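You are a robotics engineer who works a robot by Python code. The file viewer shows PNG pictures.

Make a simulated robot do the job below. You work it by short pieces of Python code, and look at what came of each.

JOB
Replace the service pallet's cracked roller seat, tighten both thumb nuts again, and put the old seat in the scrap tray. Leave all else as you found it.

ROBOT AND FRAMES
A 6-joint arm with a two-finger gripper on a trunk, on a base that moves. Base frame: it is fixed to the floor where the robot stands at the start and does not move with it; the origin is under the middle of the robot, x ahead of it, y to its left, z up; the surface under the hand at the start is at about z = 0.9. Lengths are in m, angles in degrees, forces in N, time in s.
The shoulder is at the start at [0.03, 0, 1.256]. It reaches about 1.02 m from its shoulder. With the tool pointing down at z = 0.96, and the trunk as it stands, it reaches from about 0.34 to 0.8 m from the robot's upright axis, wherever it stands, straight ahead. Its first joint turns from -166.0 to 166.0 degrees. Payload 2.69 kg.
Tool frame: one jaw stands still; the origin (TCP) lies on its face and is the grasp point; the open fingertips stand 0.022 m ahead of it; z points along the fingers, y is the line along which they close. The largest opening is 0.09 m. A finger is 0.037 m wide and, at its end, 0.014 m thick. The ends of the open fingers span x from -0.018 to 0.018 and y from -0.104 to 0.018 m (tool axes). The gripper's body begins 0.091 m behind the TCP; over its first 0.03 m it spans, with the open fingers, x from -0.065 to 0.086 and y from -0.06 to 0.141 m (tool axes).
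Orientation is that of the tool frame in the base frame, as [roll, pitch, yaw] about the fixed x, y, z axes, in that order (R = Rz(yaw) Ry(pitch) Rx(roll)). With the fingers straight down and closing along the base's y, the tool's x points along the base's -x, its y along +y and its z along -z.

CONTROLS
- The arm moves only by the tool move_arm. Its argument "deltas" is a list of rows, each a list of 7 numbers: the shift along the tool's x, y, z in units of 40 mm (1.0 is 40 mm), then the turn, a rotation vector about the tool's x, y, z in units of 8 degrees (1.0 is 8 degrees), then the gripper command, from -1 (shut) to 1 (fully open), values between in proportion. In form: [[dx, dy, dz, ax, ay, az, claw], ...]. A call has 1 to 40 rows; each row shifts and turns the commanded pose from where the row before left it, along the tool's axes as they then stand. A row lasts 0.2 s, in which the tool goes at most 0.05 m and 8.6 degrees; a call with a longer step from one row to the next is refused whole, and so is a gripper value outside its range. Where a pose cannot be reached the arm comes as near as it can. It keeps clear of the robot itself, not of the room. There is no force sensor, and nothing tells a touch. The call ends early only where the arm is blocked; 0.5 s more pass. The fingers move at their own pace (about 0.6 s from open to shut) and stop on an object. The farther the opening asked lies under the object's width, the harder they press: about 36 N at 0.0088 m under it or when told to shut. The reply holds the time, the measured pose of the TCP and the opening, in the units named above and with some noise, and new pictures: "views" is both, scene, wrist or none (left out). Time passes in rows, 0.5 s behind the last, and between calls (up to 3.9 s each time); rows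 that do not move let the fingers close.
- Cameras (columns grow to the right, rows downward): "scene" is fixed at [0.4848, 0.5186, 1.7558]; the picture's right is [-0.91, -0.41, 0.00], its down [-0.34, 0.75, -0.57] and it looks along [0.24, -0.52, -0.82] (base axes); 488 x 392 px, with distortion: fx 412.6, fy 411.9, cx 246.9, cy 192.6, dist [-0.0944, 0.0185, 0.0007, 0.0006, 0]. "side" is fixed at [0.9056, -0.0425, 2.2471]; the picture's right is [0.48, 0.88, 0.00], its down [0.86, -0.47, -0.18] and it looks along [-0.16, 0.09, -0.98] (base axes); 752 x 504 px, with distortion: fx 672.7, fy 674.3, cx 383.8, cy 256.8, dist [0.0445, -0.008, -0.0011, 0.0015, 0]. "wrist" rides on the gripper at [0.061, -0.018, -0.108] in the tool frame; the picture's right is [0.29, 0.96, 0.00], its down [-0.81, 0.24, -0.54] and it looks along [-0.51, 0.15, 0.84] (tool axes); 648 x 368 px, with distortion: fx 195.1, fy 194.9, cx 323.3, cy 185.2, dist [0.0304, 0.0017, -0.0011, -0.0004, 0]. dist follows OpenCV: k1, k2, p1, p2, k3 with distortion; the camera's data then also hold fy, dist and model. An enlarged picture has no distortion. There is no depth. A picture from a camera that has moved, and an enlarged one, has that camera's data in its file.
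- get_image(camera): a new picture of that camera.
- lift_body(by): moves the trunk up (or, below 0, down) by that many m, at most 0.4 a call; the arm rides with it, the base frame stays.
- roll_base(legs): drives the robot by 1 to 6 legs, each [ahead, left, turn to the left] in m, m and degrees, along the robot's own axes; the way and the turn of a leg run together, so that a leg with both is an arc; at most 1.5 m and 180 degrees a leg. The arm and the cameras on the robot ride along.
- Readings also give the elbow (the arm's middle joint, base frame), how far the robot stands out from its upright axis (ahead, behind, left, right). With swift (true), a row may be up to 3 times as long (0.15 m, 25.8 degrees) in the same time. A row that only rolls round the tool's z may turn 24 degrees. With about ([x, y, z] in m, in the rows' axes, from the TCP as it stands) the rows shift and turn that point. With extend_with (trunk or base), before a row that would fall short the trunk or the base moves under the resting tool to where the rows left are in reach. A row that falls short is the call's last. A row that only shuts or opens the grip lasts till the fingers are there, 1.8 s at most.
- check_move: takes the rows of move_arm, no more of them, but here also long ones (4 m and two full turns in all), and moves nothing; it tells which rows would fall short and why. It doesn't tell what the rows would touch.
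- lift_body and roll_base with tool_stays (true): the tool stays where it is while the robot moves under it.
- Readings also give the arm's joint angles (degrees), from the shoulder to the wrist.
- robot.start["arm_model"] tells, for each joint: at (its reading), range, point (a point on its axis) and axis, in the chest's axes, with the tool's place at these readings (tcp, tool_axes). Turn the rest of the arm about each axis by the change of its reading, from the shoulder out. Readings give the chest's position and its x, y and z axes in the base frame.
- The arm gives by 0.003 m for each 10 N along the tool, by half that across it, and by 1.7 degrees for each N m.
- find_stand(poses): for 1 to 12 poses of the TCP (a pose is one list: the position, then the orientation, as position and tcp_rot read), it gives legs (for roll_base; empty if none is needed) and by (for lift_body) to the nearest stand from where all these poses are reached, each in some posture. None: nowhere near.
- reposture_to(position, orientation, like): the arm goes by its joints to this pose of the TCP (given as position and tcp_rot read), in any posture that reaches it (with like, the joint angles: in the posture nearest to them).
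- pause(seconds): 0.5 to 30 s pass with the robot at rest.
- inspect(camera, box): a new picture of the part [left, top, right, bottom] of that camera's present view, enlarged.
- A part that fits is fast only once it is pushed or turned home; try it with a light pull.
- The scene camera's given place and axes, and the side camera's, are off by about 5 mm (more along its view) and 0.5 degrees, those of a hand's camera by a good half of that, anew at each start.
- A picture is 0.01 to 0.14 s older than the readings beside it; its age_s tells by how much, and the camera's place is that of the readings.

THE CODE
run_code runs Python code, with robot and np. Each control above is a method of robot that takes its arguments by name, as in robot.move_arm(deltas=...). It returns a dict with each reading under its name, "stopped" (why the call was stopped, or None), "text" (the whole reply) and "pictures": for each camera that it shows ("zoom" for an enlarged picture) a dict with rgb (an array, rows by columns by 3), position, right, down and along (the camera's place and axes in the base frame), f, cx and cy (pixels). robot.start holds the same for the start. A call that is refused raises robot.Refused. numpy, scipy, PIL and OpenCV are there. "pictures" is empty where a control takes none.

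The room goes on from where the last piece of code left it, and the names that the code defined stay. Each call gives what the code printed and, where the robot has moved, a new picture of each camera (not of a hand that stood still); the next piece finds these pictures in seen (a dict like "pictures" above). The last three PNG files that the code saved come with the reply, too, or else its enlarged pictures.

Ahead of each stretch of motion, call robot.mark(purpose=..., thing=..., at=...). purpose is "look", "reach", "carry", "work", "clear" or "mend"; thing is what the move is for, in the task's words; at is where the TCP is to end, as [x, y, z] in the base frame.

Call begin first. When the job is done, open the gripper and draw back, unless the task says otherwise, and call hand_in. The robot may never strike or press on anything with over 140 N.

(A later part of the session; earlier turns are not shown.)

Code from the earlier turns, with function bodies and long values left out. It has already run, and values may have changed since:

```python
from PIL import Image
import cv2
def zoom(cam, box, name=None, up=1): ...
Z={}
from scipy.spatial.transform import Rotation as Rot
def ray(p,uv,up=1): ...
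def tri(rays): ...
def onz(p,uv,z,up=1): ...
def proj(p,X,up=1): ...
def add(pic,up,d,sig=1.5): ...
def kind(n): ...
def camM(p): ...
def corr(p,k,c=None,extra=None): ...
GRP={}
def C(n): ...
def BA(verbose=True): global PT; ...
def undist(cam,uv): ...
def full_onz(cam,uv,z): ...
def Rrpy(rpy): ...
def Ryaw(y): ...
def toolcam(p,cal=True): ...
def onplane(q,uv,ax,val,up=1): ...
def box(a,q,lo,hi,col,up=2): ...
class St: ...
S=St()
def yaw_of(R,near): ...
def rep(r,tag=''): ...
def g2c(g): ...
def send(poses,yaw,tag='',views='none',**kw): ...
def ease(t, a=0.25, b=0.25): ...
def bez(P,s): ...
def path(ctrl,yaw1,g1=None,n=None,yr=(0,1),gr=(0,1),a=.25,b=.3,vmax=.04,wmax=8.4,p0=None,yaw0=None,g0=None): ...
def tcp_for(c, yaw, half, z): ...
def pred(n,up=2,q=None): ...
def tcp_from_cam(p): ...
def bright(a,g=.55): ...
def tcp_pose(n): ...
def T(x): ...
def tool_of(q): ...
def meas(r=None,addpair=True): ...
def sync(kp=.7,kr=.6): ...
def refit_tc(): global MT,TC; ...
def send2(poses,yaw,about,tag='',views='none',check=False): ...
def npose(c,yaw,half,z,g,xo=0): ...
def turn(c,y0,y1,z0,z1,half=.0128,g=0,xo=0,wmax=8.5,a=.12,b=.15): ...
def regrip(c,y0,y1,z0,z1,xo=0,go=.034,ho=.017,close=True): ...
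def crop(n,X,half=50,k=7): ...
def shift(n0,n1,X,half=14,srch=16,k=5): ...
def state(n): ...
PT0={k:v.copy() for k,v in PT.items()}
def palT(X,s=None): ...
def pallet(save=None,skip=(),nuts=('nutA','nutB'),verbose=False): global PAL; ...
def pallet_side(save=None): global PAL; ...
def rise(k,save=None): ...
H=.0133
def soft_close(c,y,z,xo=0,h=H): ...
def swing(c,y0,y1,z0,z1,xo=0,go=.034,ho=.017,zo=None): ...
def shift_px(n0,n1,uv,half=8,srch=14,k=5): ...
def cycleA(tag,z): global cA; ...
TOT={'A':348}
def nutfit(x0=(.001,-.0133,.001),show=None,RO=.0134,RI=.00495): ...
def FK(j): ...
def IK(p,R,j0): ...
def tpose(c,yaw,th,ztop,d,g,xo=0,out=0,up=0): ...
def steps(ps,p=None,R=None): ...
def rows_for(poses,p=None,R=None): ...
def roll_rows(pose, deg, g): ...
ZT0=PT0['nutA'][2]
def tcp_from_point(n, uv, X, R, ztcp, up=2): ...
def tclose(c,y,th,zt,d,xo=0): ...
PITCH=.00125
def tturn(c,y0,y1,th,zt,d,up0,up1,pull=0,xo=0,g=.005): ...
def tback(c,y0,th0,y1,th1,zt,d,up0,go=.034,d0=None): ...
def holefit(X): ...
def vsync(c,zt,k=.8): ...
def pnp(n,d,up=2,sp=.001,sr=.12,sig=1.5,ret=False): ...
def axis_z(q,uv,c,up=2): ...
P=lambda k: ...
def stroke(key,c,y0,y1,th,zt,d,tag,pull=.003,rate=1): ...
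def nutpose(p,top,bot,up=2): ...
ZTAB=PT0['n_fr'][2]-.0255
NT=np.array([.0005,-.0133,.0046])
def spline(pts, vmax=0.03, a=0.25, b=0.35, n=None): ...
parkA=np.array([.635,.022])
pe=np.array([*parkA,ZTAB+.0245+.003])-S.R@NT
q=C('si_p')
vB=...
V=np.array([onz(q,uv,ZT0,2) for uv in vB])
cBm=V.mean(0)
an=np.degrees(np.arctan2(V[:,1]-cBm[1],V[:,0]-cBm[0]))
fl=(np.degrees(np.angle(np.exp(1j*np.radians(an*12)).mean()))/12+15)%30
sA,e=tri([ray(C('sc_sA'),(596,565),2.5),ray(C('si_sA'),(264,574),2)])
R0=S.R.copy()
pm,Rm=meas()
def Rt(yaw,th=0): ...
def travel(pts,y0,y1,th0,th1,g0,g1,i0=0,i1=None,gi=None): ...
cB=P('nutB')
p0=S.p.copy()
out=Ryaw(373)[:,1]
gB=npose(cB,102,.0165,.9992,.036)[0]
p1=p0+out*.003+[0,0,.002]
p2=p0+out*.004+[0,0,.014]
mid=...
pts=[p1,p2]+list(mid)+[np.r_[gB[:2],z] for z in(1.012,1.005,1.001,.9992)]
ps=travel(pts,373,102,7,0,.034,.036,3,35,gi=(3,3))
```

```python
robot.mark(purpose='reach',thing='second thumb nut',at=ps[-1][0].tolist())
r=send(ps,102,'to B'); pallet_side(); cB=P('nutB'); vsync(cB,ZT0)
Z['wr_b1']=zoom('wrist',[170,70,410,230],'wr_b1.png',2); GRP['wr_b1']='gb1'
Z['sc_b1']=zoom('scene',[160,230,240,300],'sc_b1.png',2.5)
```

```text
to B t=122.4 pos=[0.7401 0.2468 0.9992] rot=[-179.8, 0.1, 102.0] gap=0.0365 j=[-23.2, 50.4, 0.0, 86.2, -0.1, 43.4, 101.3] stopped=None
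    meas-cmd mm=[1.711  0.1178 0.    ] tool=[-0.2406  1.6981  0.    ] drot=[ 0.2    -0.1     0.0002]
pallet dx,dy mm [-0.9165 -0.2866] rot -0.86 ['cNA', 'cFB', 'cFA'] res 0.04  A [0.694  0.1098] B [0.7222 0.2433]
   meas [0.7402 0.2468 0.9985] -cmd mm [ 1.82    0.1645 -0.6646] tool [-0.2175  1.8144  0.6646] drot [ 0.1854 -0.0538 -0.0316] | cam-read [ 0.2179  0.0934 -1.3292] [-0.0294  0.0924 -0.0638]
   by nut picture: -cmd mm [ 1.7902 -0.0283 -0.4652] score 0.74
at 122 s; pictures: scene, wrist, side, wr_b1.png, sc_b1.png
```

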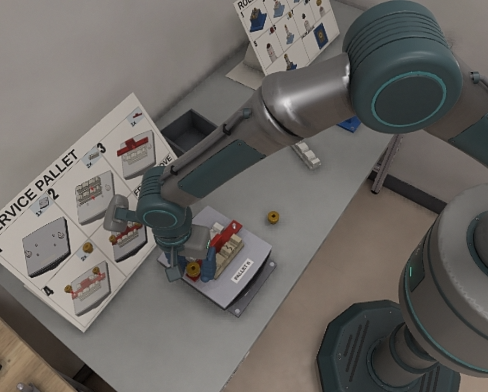

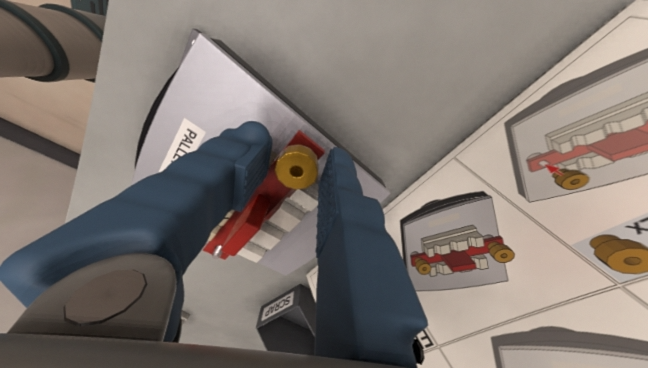

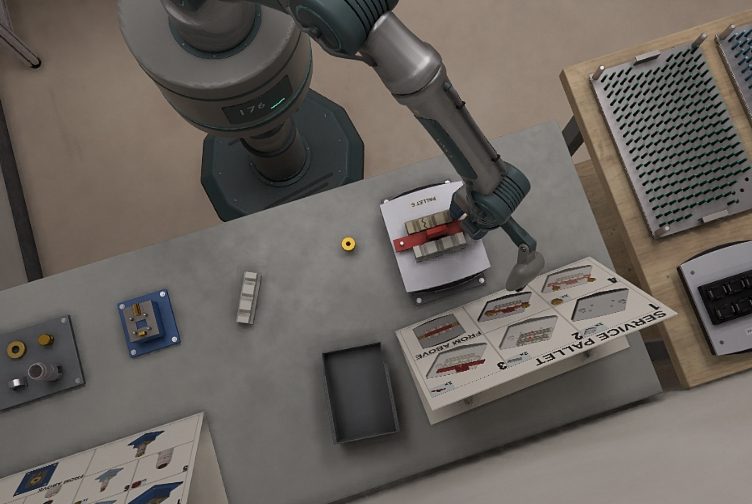

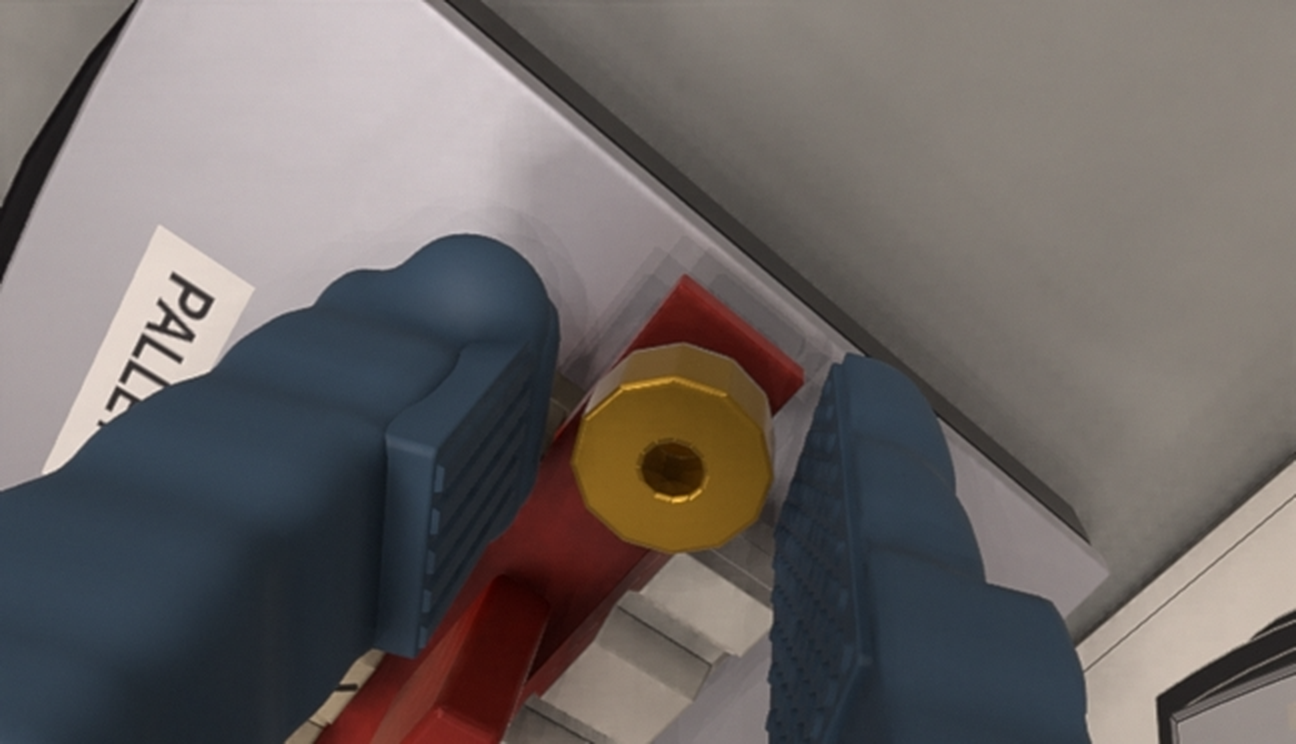

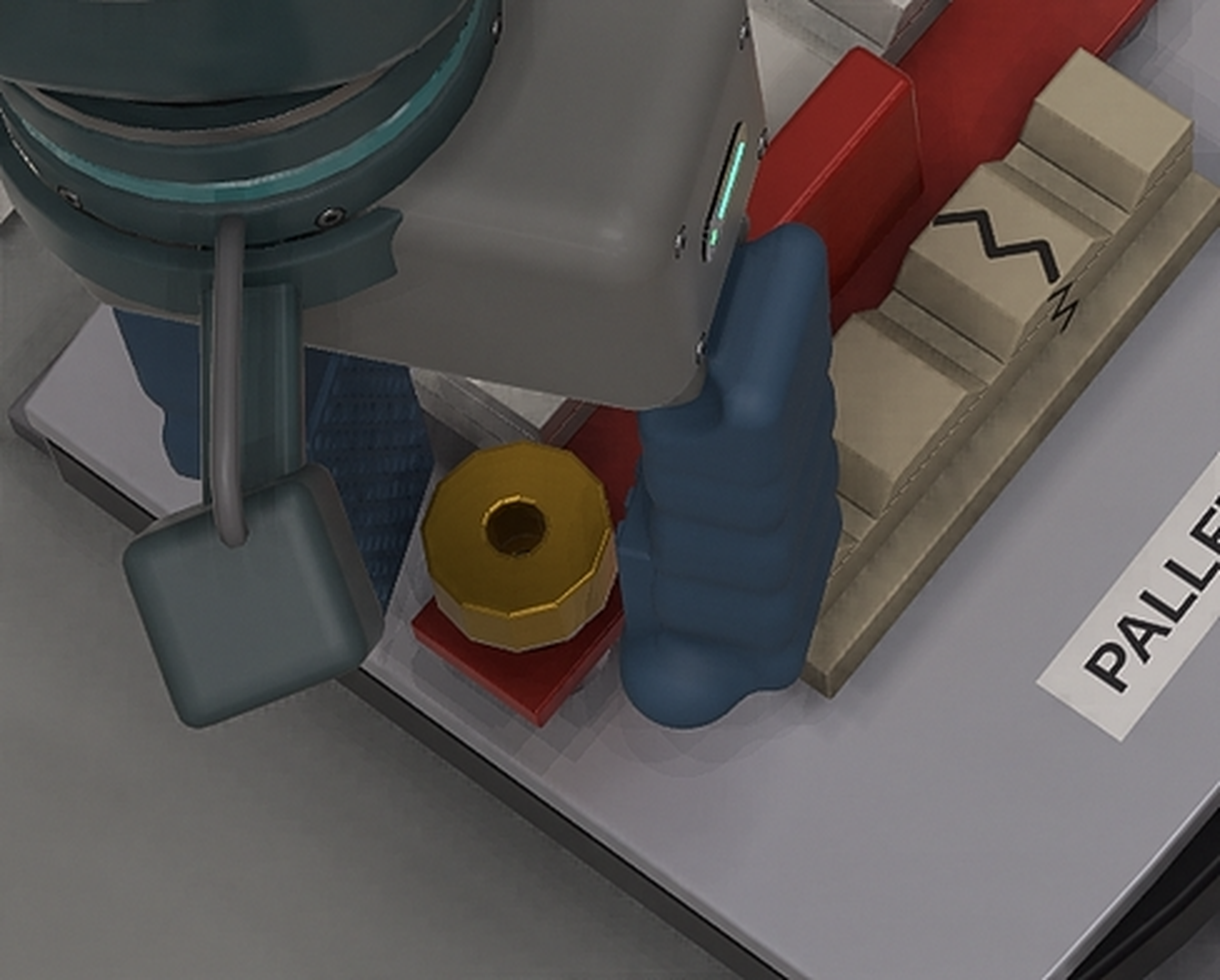

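```python
TOT['B']=0
def ustroke(key,c,y0,y1,z,tag,xo=0,split=True):
    ps=soft_close(c,y0,z,xo)
    robot.mark(purpose='work',thing='thumb nut' if key=='A' else 'second thumb nut',at=ps[-1][0].tolist())
    tr=turn(c,y0,y1,z,z+PITCH*(y1-y0)/360,half=H,xo=xo,g=.003)
    if split:
        r=send(ps,y0,tag+' close'); meas()
        if not .0245<r['finger_gap']<.028: print('STOP'); return False
        ps=tr
    else: ps=ps+tr
    robot.mark(purpose='work',thing='thumb nut' if key=='A' else 'second thumb nut',at=ps[-1][0].tolist())
    r=send(ps,y1,tag+' turn'); meas(); pallet_side(); TOT[key]+=y1-y0; print('   TOTAL',TOT[key])
    return .0245<r['finger_gap']<.028 and not r['stopped']
ok=ustroke('B',cB,102,242,.9972,'B1')
Z['wr_e']=zoom('wrist',[200,70,410,220]); Image.fromarray(bright(cv2.resize(Z['wr_e']['rgb'],None,fx=2,fy=2,interpolation=cv2.INTER_CUBIC),.7)).save('f1.png')
Z['sc_b2']=zoom('scene',[160,230,240,300],'sc_b2.png',2.5)
```

```text
B1 close t=124.4 pos=[0.735  0.2444 0.9967] rot=[179.7, 0.2, 101.8] gap=0.0262 j=[-23.4, 49.8, 0.0, 87.8, -0.4, 41.9, 101.7] stopped=None
    meas-cmd mm=[-0.2507 -1.6217 -0.5   ] tool=[-1.5341 -0.5824  0.5   ] drot=[-0.2997 -0.2005  0.1995]
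   meas [0.7352 0.245  0.9967] -cmd mm [-0.0835 -1.0661 -0.4617] tool [-1.0255 -0.3034  0.4617] drot [-0.3277 -0.1683  0.117 ] | cam-read [0.3344 1.1111 0.0767] [-0.0562  0.0651 -0.1646]
B1 turn t=128.7 pos=[0.7102 0.2488 0.9973] rot=[-179.8, 0.1, -118.2] gap=0.0262 j=[-24.6, 47.7, 0.0, 92.5, -0.2, 39.4, -37.0] stopped=None
    meas-cmd mm=[-0.2981 -0.7004 -0.3861] tool=[ 0.7584 -0.0656  0.3861] drot=[ 0.2002 -0.0997  0.2002]
   meas [0.7104 0.2493 0.9972] -cmd mm [-0.0891 -0.1746 -0.4436] tool [ 0.196  -0.0033  0.4436] drot [ 0.1691 -0.0553  0.2194] | cam-read [ 0.418   1.0515 -0.1149] [-0.0619  0.0888  0.0383]
pallet dx,dy mm [-0.9128 -0.2266] rot -0.78 ['cNA', 'cFB', 'cFA'] res 0.05  A [0.6941 0.1099] B [0.7221 0.2433]
   TOTAL 140
at 129 s; pictures: scene, wrist, side, f1.png, sc_b2.png
```

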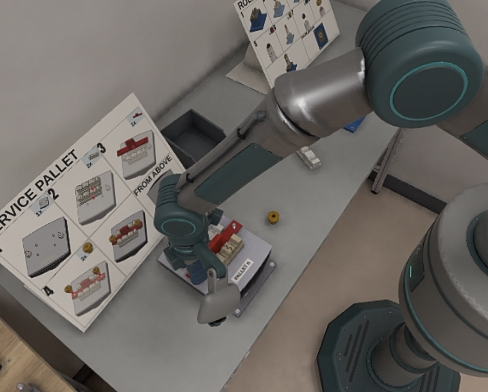

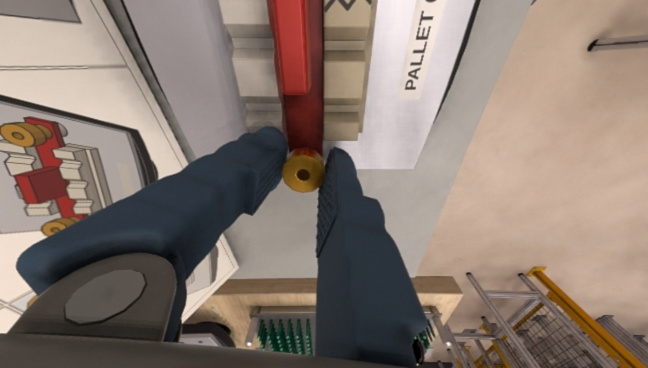

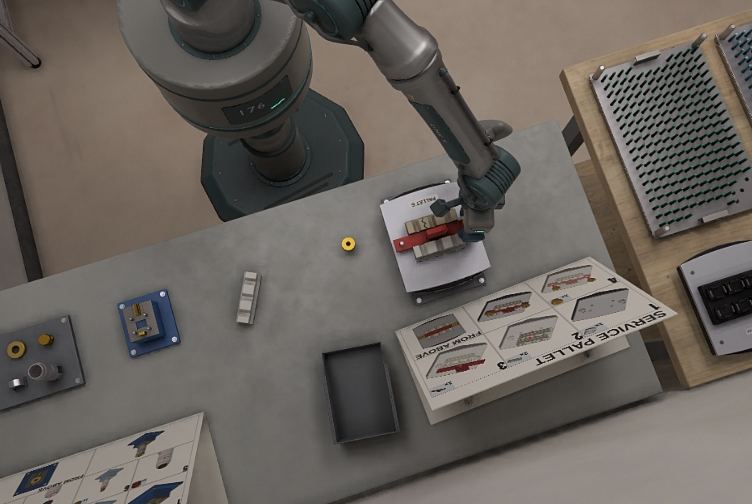

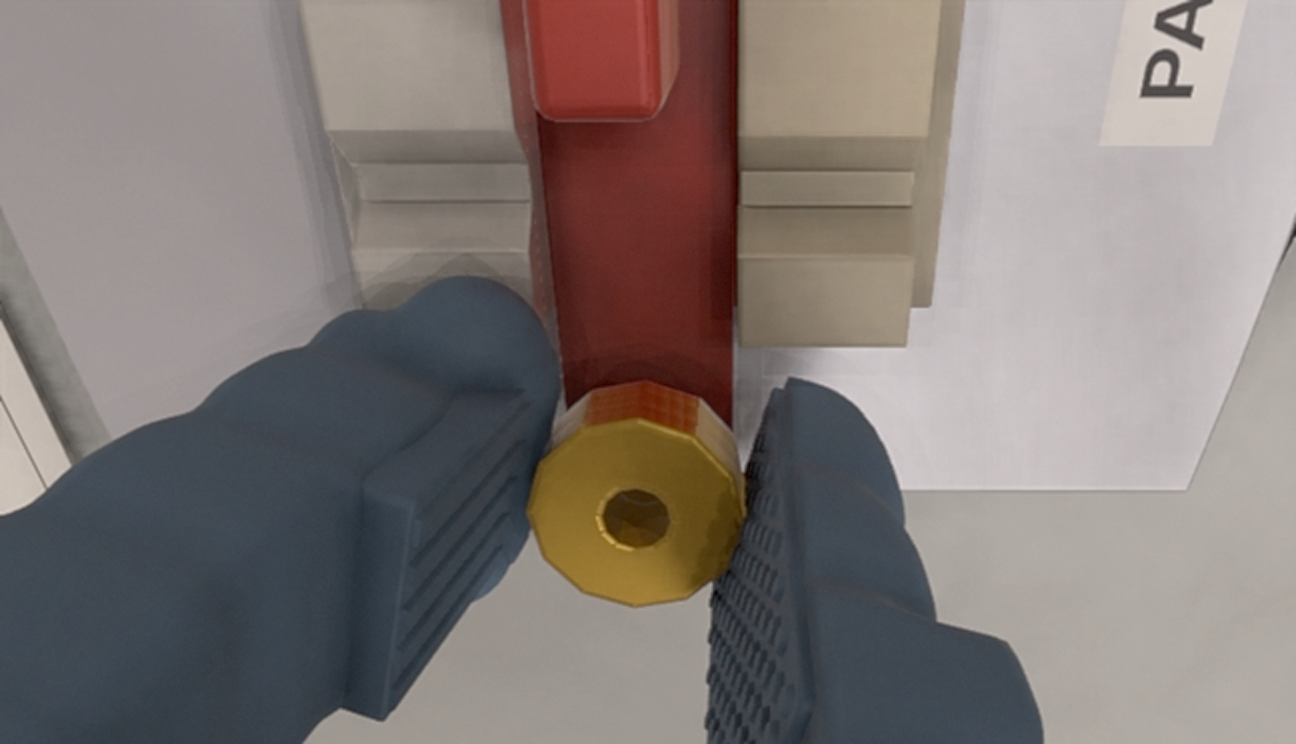

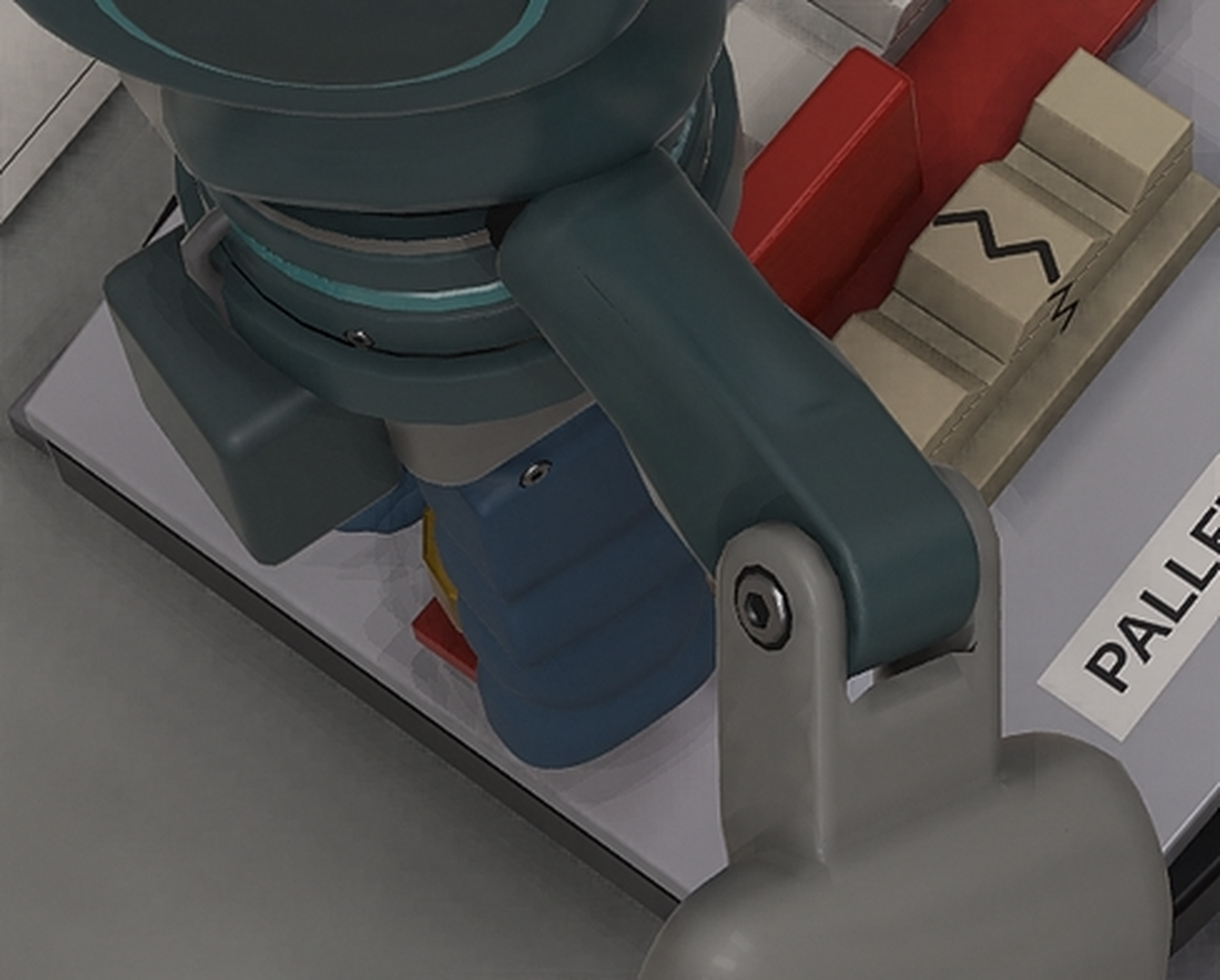

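```python
for i in (2,3):
    cB=P('nutB'); zt=ZT0+PITCH*TOT['B']/360; z=zt+.002
    ps=swing(cB,242,92,S.p[2],z)
    robot.mark(purpose='work',thing='second thumb nut',at=ps[-1][0].tolist())
    r=send(ps,92,f'B{i} swing'); vsync(cB,zt,.6)
    if r['stopped']: break
    if not ustroke('B',cB,92,242,z,f'B{i}',split=False): break
Z['wr_e']=zoom('wrist',[200,70,410,220]); Image.fromarray(bright(cv2.resize(Z['wr_e']['rgb'],None,fx=2,fy=2,interpolation=cv2.INTER_CUBIC),.7)).save('f1.png')
for th in(11,9,7):
    j=np.array(S.r['joint angles']); o=[]
    for y in list(range(242,410,4)):
        p,R,_=tpose(cB,y,th,.997,.0032,0); j,e=IK(p,R,j); o.append((y,j[6]))
    hi=np.interp(170.5,[-a[1] for a in o],[a[0] for a in o]); j=np.array(S.r['joint angles']); o=[]
    for y in list(range(242,20,-4)):
        p,R,_=tpose(cB,y,th,.997,.0032,0); j,e=IK(p,R,j); o.append((y,j[6]))
    print(th,np.interp(170.5,[a[1] for a in o],[a[0] for a in o]),hi)
```

```text
B2 swing t=133.9 pos=[0.7352 0.2437 0.9976] rot=[-179.9, 0.4, 91.9] gap=0.0344 j=[-23.2, 50.0, 0.0, 87.2, -0.5, 42.7, 111.6] stopped=None
    meas-cmd mm=[-2.4374 -0.1781 -0.162 ] tool=[-0.0929 -2.4422  0.162 ] drot=[ 0.1003 -0.3999  0.1003]
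   meas [0.7353 0.2445 0.9975] -cmd mm [-2.3258  0.6291 -0.2274] tool [ 0.7099 -2.3024  0.2274] drot [ 0.0974 -0.3309  0.0491] | cam-read [ 0.2233  1.6144 -0.1307] [-0.0061  0.138  -0.1025]
   by nut picture: -cmd mm [-1.2252 -0.0326 -0.1592] score 0.87
B2 turn t=140.0 pos=[0.7091 0.2483 0.996 ] rot=[-180.0, 0.2, -118.0] gap=0.0259 j=[-24.5, 47.7, 0.0, 92.5, 0.0, 39.6, -37.6] stopped=None
    meas-cmd mm=[-1.3037 -1.2811 -2.2829] tool=[1.7432 0.5496 2.2829] drot=[ 0.  -0.2  0. ]
   meas [0.7105 0.2483 0.9965] -cmd mm [ 0.0871 -1.3109 -1.7387] tool [ 1.1166 -0.6924  1.7387] drot [ 0.0125 -0.1371 -0.0652] | cam-read [ 2.7816 -0.0596  1.0882] [ 0.0247  0.1257 -0.1304]
pallet dx,dy mm [-0.9128 -0.2266] rot -0.78 ['cNA', 'cFB', 'cFA'] res 0.05  A [0.6941 0.1099] B [0.7221 0.2433]
   TOTAL 290
B3 swing t=145.3 pos=[0.7357 0.2443 0.9986] rot=[180.0, 0.3, 91.6] gap=0.0341 j=[-23.2, 50.1, 0.0, 87.1, -0.5, 42.7, 112.0] stopped=None
    meas-cmd mm=[-1.9374  0.4219  0.3171] tool=[ 0.4893 -1.9215 -0.3171] drot=[ 0.001 -0.3    0.4  ]
   meas [0.7357 0.2442 0.998 ] -cmd mm [-1.9338  0.3061 -0.2763] tool [ 0.3734 -1.922   0.2763] drot [ 0.0107 -0.2902  0.3652] | cam-read [ 0.0072 -0.2316 -1.1869] [ 0.0192  0.0195 -0.0696]
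   by nut picture: -cmd mm [-0.6481  0.7487 -0.1934] score 0.88
B3 turn t=151.2 pos=[0.7097 0.2486 0.9982] rot=[-179.9, 0.1, -118.0] gap=0.0258 j=[-24.5, 47.8, 0.0, 92.3, -0.1, 39.7, -37.5] stopped=None
    meas-cmd mm=[-0.7037 -0.9811 -0.6037] tool=[1.1967 0.1607 0.6037] drot=[ 0.1    -0.1     0.0001]
   meas [0.7109 0.2493 0.998 ] -cmd mm [ 0.4687 -0.308  -0.8127] tool [ 0.0519 -0.5584  0.8127] drot [ 0.0858 -0.0446 -0.0376] | cam-read [ 2.3448  1.3463 -0.418 ] [-0.0285  0.1107 -0.0754]
pallet dx,dy mm [-0.9128 -0.2266] rot -0.78 ['cNA', 'cFB', 'cFA'] res 0.05  A [0.6941 0.1099] B [0.7221 0.2433]
   TOTAL 440
11 49.20970357210263 389.4611031572178
9 45.69789171492773 386.2281649692894
7 42.3649598628253 383.1045233065499
at 151 s; pictures: scene, wrist, side, f1.png
```

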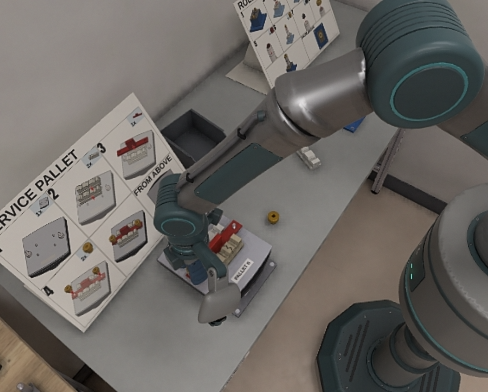

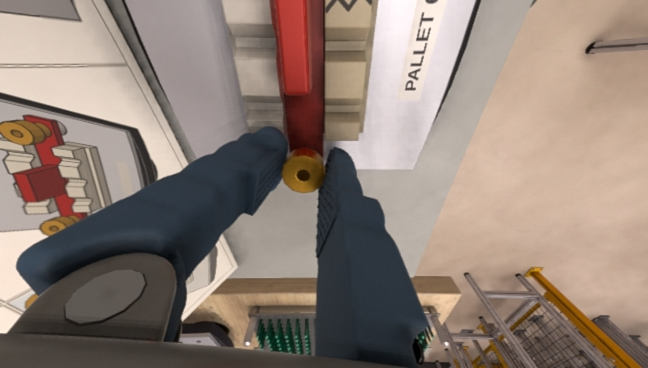

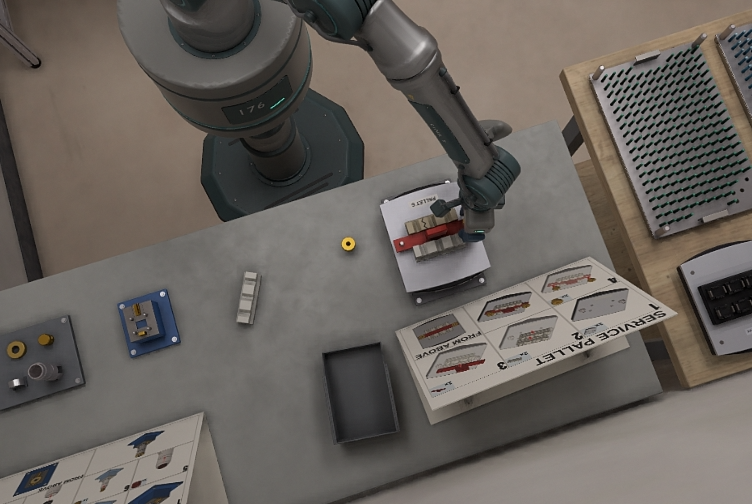

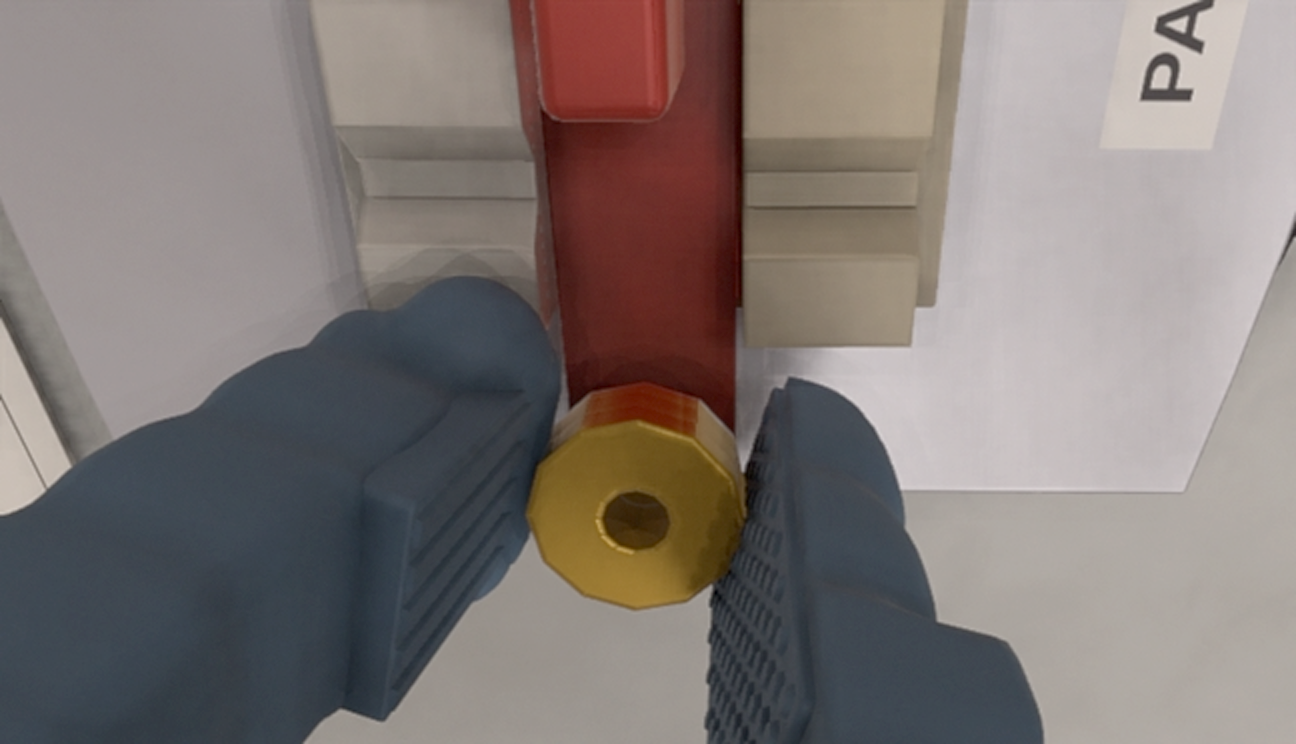

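```python
cB=P('nutB'); zt=ZT0+PITCH*TOT['B']/360
d0=.0045-(S.p[2]-zt)
ps=tback(cB,242,0,62,10.5,zt,.0033,0,d0=d0)
print(steps(ps)); print(robot.check_move(deltas=rows_for(ps))['text'])
robot.mark(purpose='work',thing='second thumb nut',at=ps[-1][0].tolist())
r=send(ps,62,'B4 back'); pallet_side(); vsync(cB,zt)
Z['wr_e']=zoom('wrist',[200,70,410,220]); Image.fromarray(bright(cv2.resize(Z['wr_e']['rgb'],None,fx=2,fy=2,interpolation=cv2.INTER_CUBIC),.7)).save('f1.png')
Z['sc_b4']=zoom('scene',[160,230,240,300],'sc_b4.png',2.5)
```

```text
[(0.5, 0.0), (3.9, 0.0), (10.0, 2.0), (9.2, 7.0), (6.6, 7.5), (0.0, 22.9), (0.0, 22.9), (0.0, 22.9), (0.0, 22.9), (0.0, 22.9), (0.0, 22.9), (32.6, 7.7), (2.8, 7.9), (5.5, 7.5), (6.5, 4.1), (5.0, 1.0), (2.1, 0.0)]
every row is in reach
B4 back t=155.4 pos=[0.7343 0.2378 1.002 ] rot=[169.7, 0.0, 61.9] gap=0.0336 j=[-25.7, 46.7, 0.0, 94.3, -15.2, 33.6, 156.0] stopped=None
    meas-cmd mm=[-0.5692  1.2274 -2.3094] tool=[ 0.8165 -1.4816  2.0741] drot=[ 0.2    -0.0181  0.0984]
pallet dx,dy mm [-0.8759 -0.2058] rot -0.79 ['cNA', 'cFA'] res 0.01  A [0.6941 0.1099] B [0.7222 0.2434]
   meas [0.7347 0.2373 1.0024] -cmd mm [-0.1621  0.7578 -1.8983] tool [ 0.593  -0.8365  1.7756] drot [0.1128 0.0139 0.0821] | cam-read [ 0.8141 -0.9393  0.8221] [-0.1744  0.064  -0.0327]
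   by nut picture: -cmd mm [ 0.1278 -1.163  -1.3288] score 0.72
at 155 s; pictures: scene, wrist, side, f1.png, sc_b4.png
```

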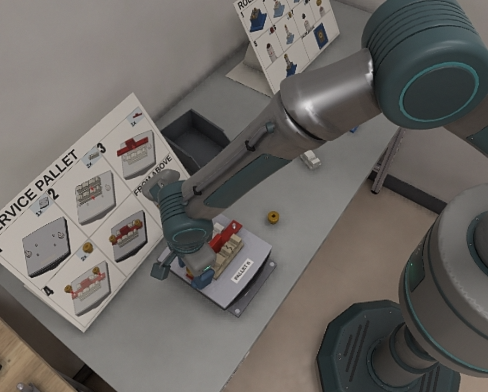

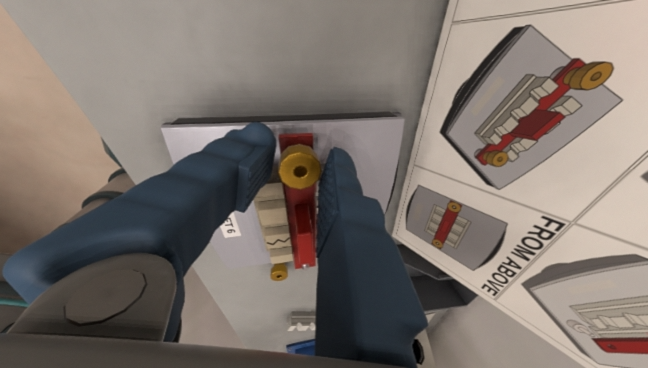

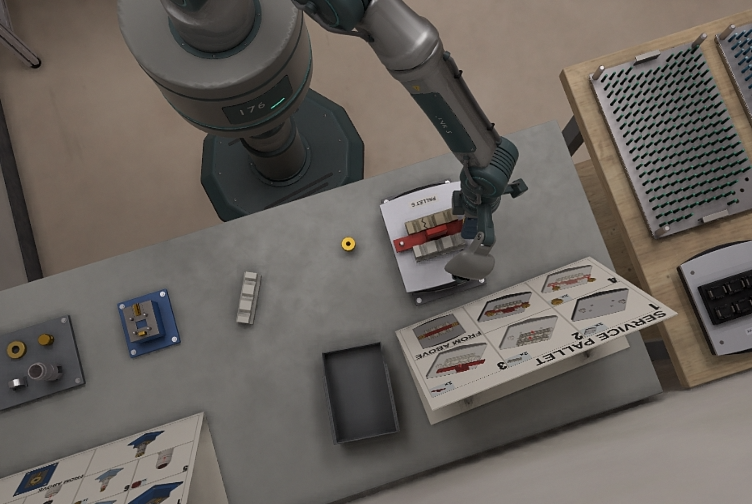

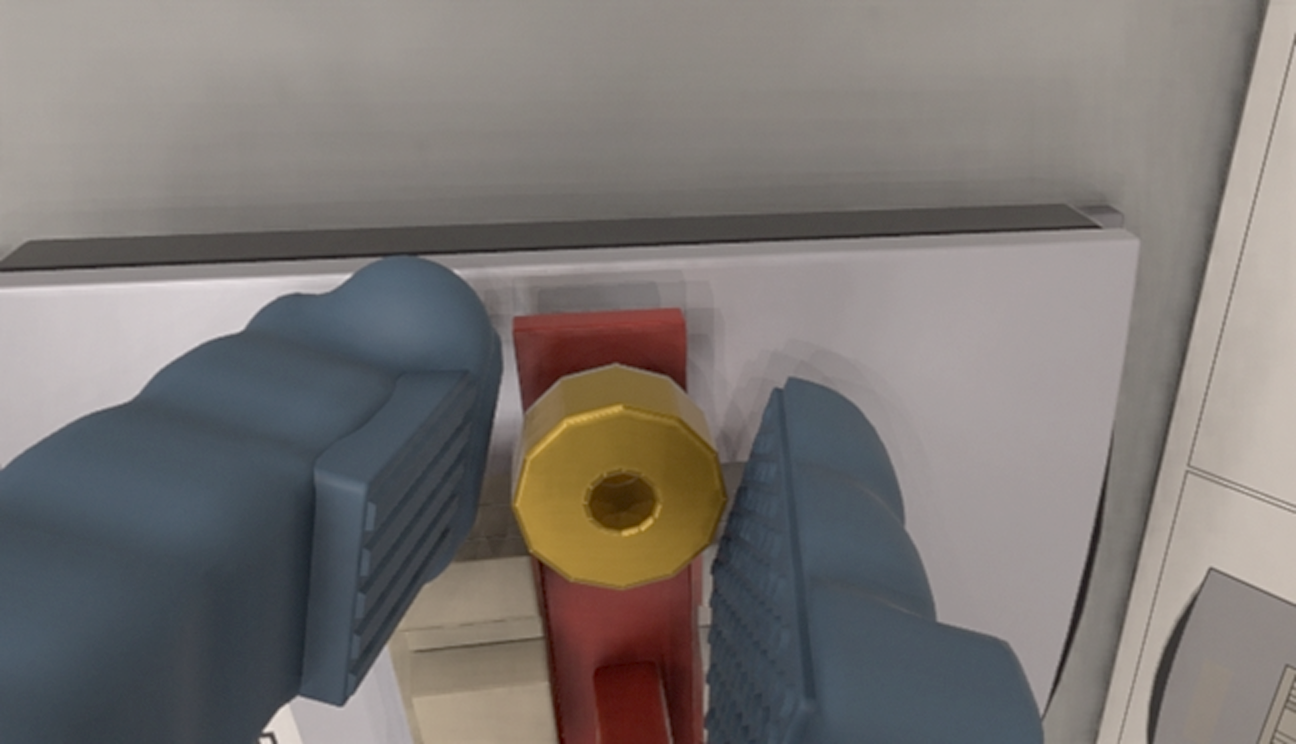

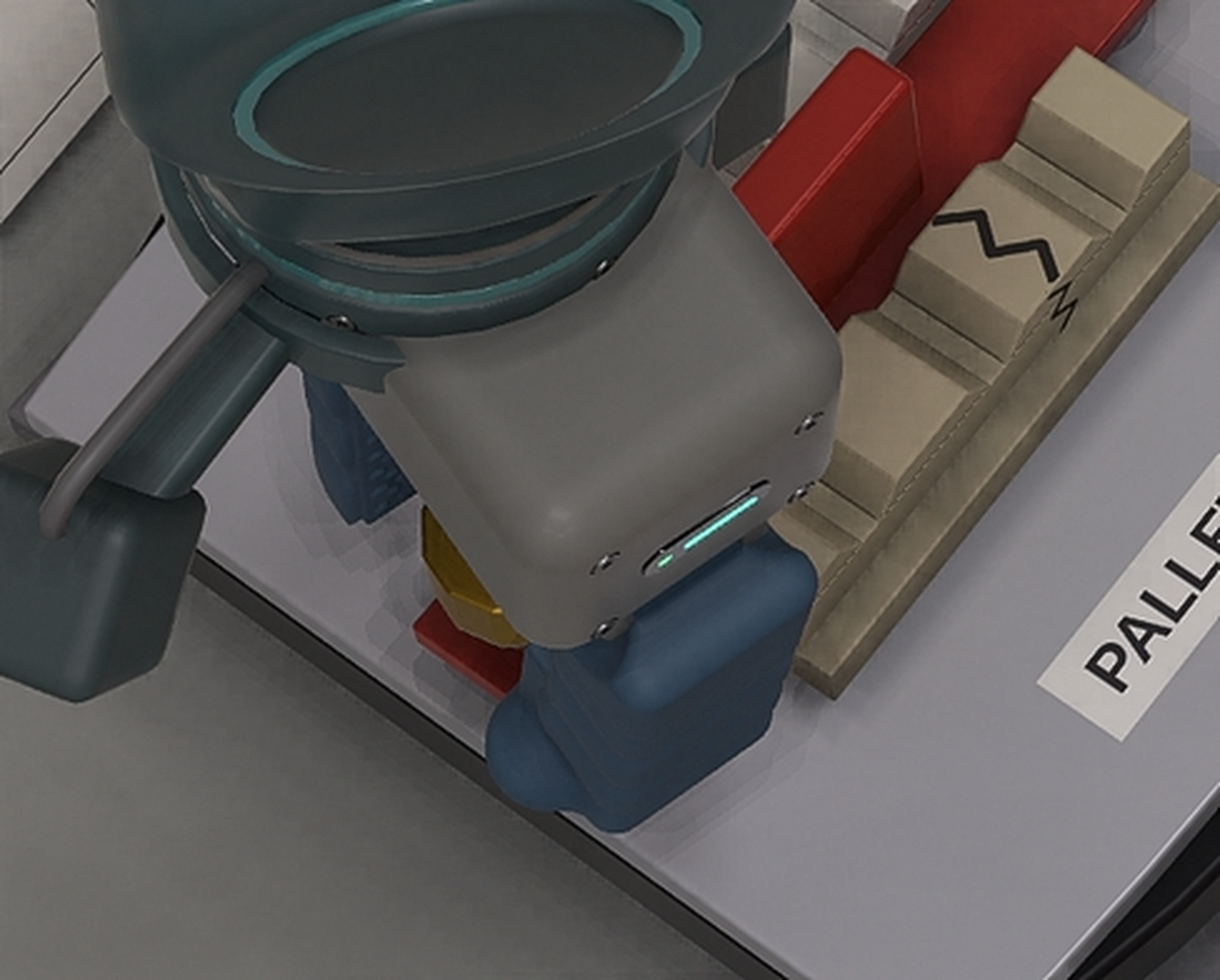

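```python
def stroke(key,c,y0,y1,th,zt,d,tag,pull=.003):
    name='thumb nut' if key=='A' else 'second thumb nut'
    ps=tclose(c,y0,th,zt,d)
    robot.mark(purpose='work',thing=name,at=ps[-1][0].tolist())
    r=send(ps,y0,tag+' close'); p0,R=meas(); tip=(p0+R[:,2]*.022)[2]+min(0,PITCH*(y1-y0)/360); print('   lowest tip over seats mm',(tip-PT0['iA'][2])*1000)
    if not .0245<r['finger_gap']<.028 or tip<PT0['iA'][2]+.0002: print('STOP'); return None
    u0=np.clip(.5*(p0[2]-S.p[2]),-.001,.001)
    ps=tturn(c,y0,y1,th,zt,d,u0,u0+PITCH*(y1-y0)/360,pull=pull)
    ck=robot.check_move(deltas=rows_for(ps))['text']
    if 'every row' not in ck: print(ck); return None
    robot.mark(purpose='work',thing=name,at=ps[-1][0].tolist())
    r=send(ps,y1,tag+' turn'); p,R=meas(); pallet_side(); TOT[key]+=y1-y0
    print('   TOTAL',TOT[key],'hand rose mm',(p[2]-p0[2])*1000)
    Z['wr_e']=zoom('wrist',[200,70,410,220])
    Image.fromarray(bright(cv2.resize(Z['wr_e']['rgb'],None,fx=2,fy=2,interpolation=cv2.INTER_CUBIC),.7)).save('f1.png')
    return p[2]-p0[2]
S.p[2]-=.0003
dz=stroke('B',cB,62,388,10.5,zt,.0033,'B4',pull=0)
Z['sc_b5']=zoom('scene',[175,212,256,282],'sc_b5.png',2.5)
```

```text
B4 close t=157.1 pos=[0.7326 0.2378 1.0037] rot=[169.5, 0.1, 61.9] gap=0.0267 j=[-26.0, 46.4, 0.0, 94.7, -15.8, 33.4, 156.9] stopped=None
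    meas-cmd mm=[-0.0618  0.0537 -0.6094] tool=[ 0.0184 -0.1895  0.5846] drot=[ 0.0001 -0.1165  0.0801]
   meas [0.7324 0.2375 1.004 ] -cmd mm [-0.291  -0.2855 -0.2596] tool [-0.3888 -0.1682  0.2329] drot [-0.0427 -0.0736  0.0114] | cam-read [-0.4584 -0.6785  0.6995] [-0.0857  0.086  -0.1372]
   lowest tip over seats mm 1.2792107887201754
B4 turn t=165.5 pos=[0.7268 0.2335 1.0056] rot=[169.5, 0.0, 28.0] gap=0.0264 j=[-26.5, 48.0, 0.0, 90.9, -15.9, 41.7, -169.5] stopped=None
    meas-cmd mm=[-0.9378  0.6778  0.2885] tool=[-0.5098 -0.9687 -0.473 ] drot=[-0.  0. -0.]
   meas [0.7272 0.2336 1.0056] -cmd mm [-0.5339  0.7962  0.2786] tool [-0.0976 -0.887  -0.4477] drot [-0.0061  0.012   0.0062] | cam-read [ 0.8077  0.2369 -0.0198] [-0.0122  0.024   0.0124]
pallet dx,dy mm [-0.8698 -0.237 ] rot -0.80 ['cNA', 'cFB', 'cFA'] res 0.06  A [0.6941 0.1099] B [0.7222 0.2433]
   TOTAL 766 hand rose mm 1.540320890846214
at 165 s; pictures: scene, wrist, side, f1.png, sc_b5.png
```

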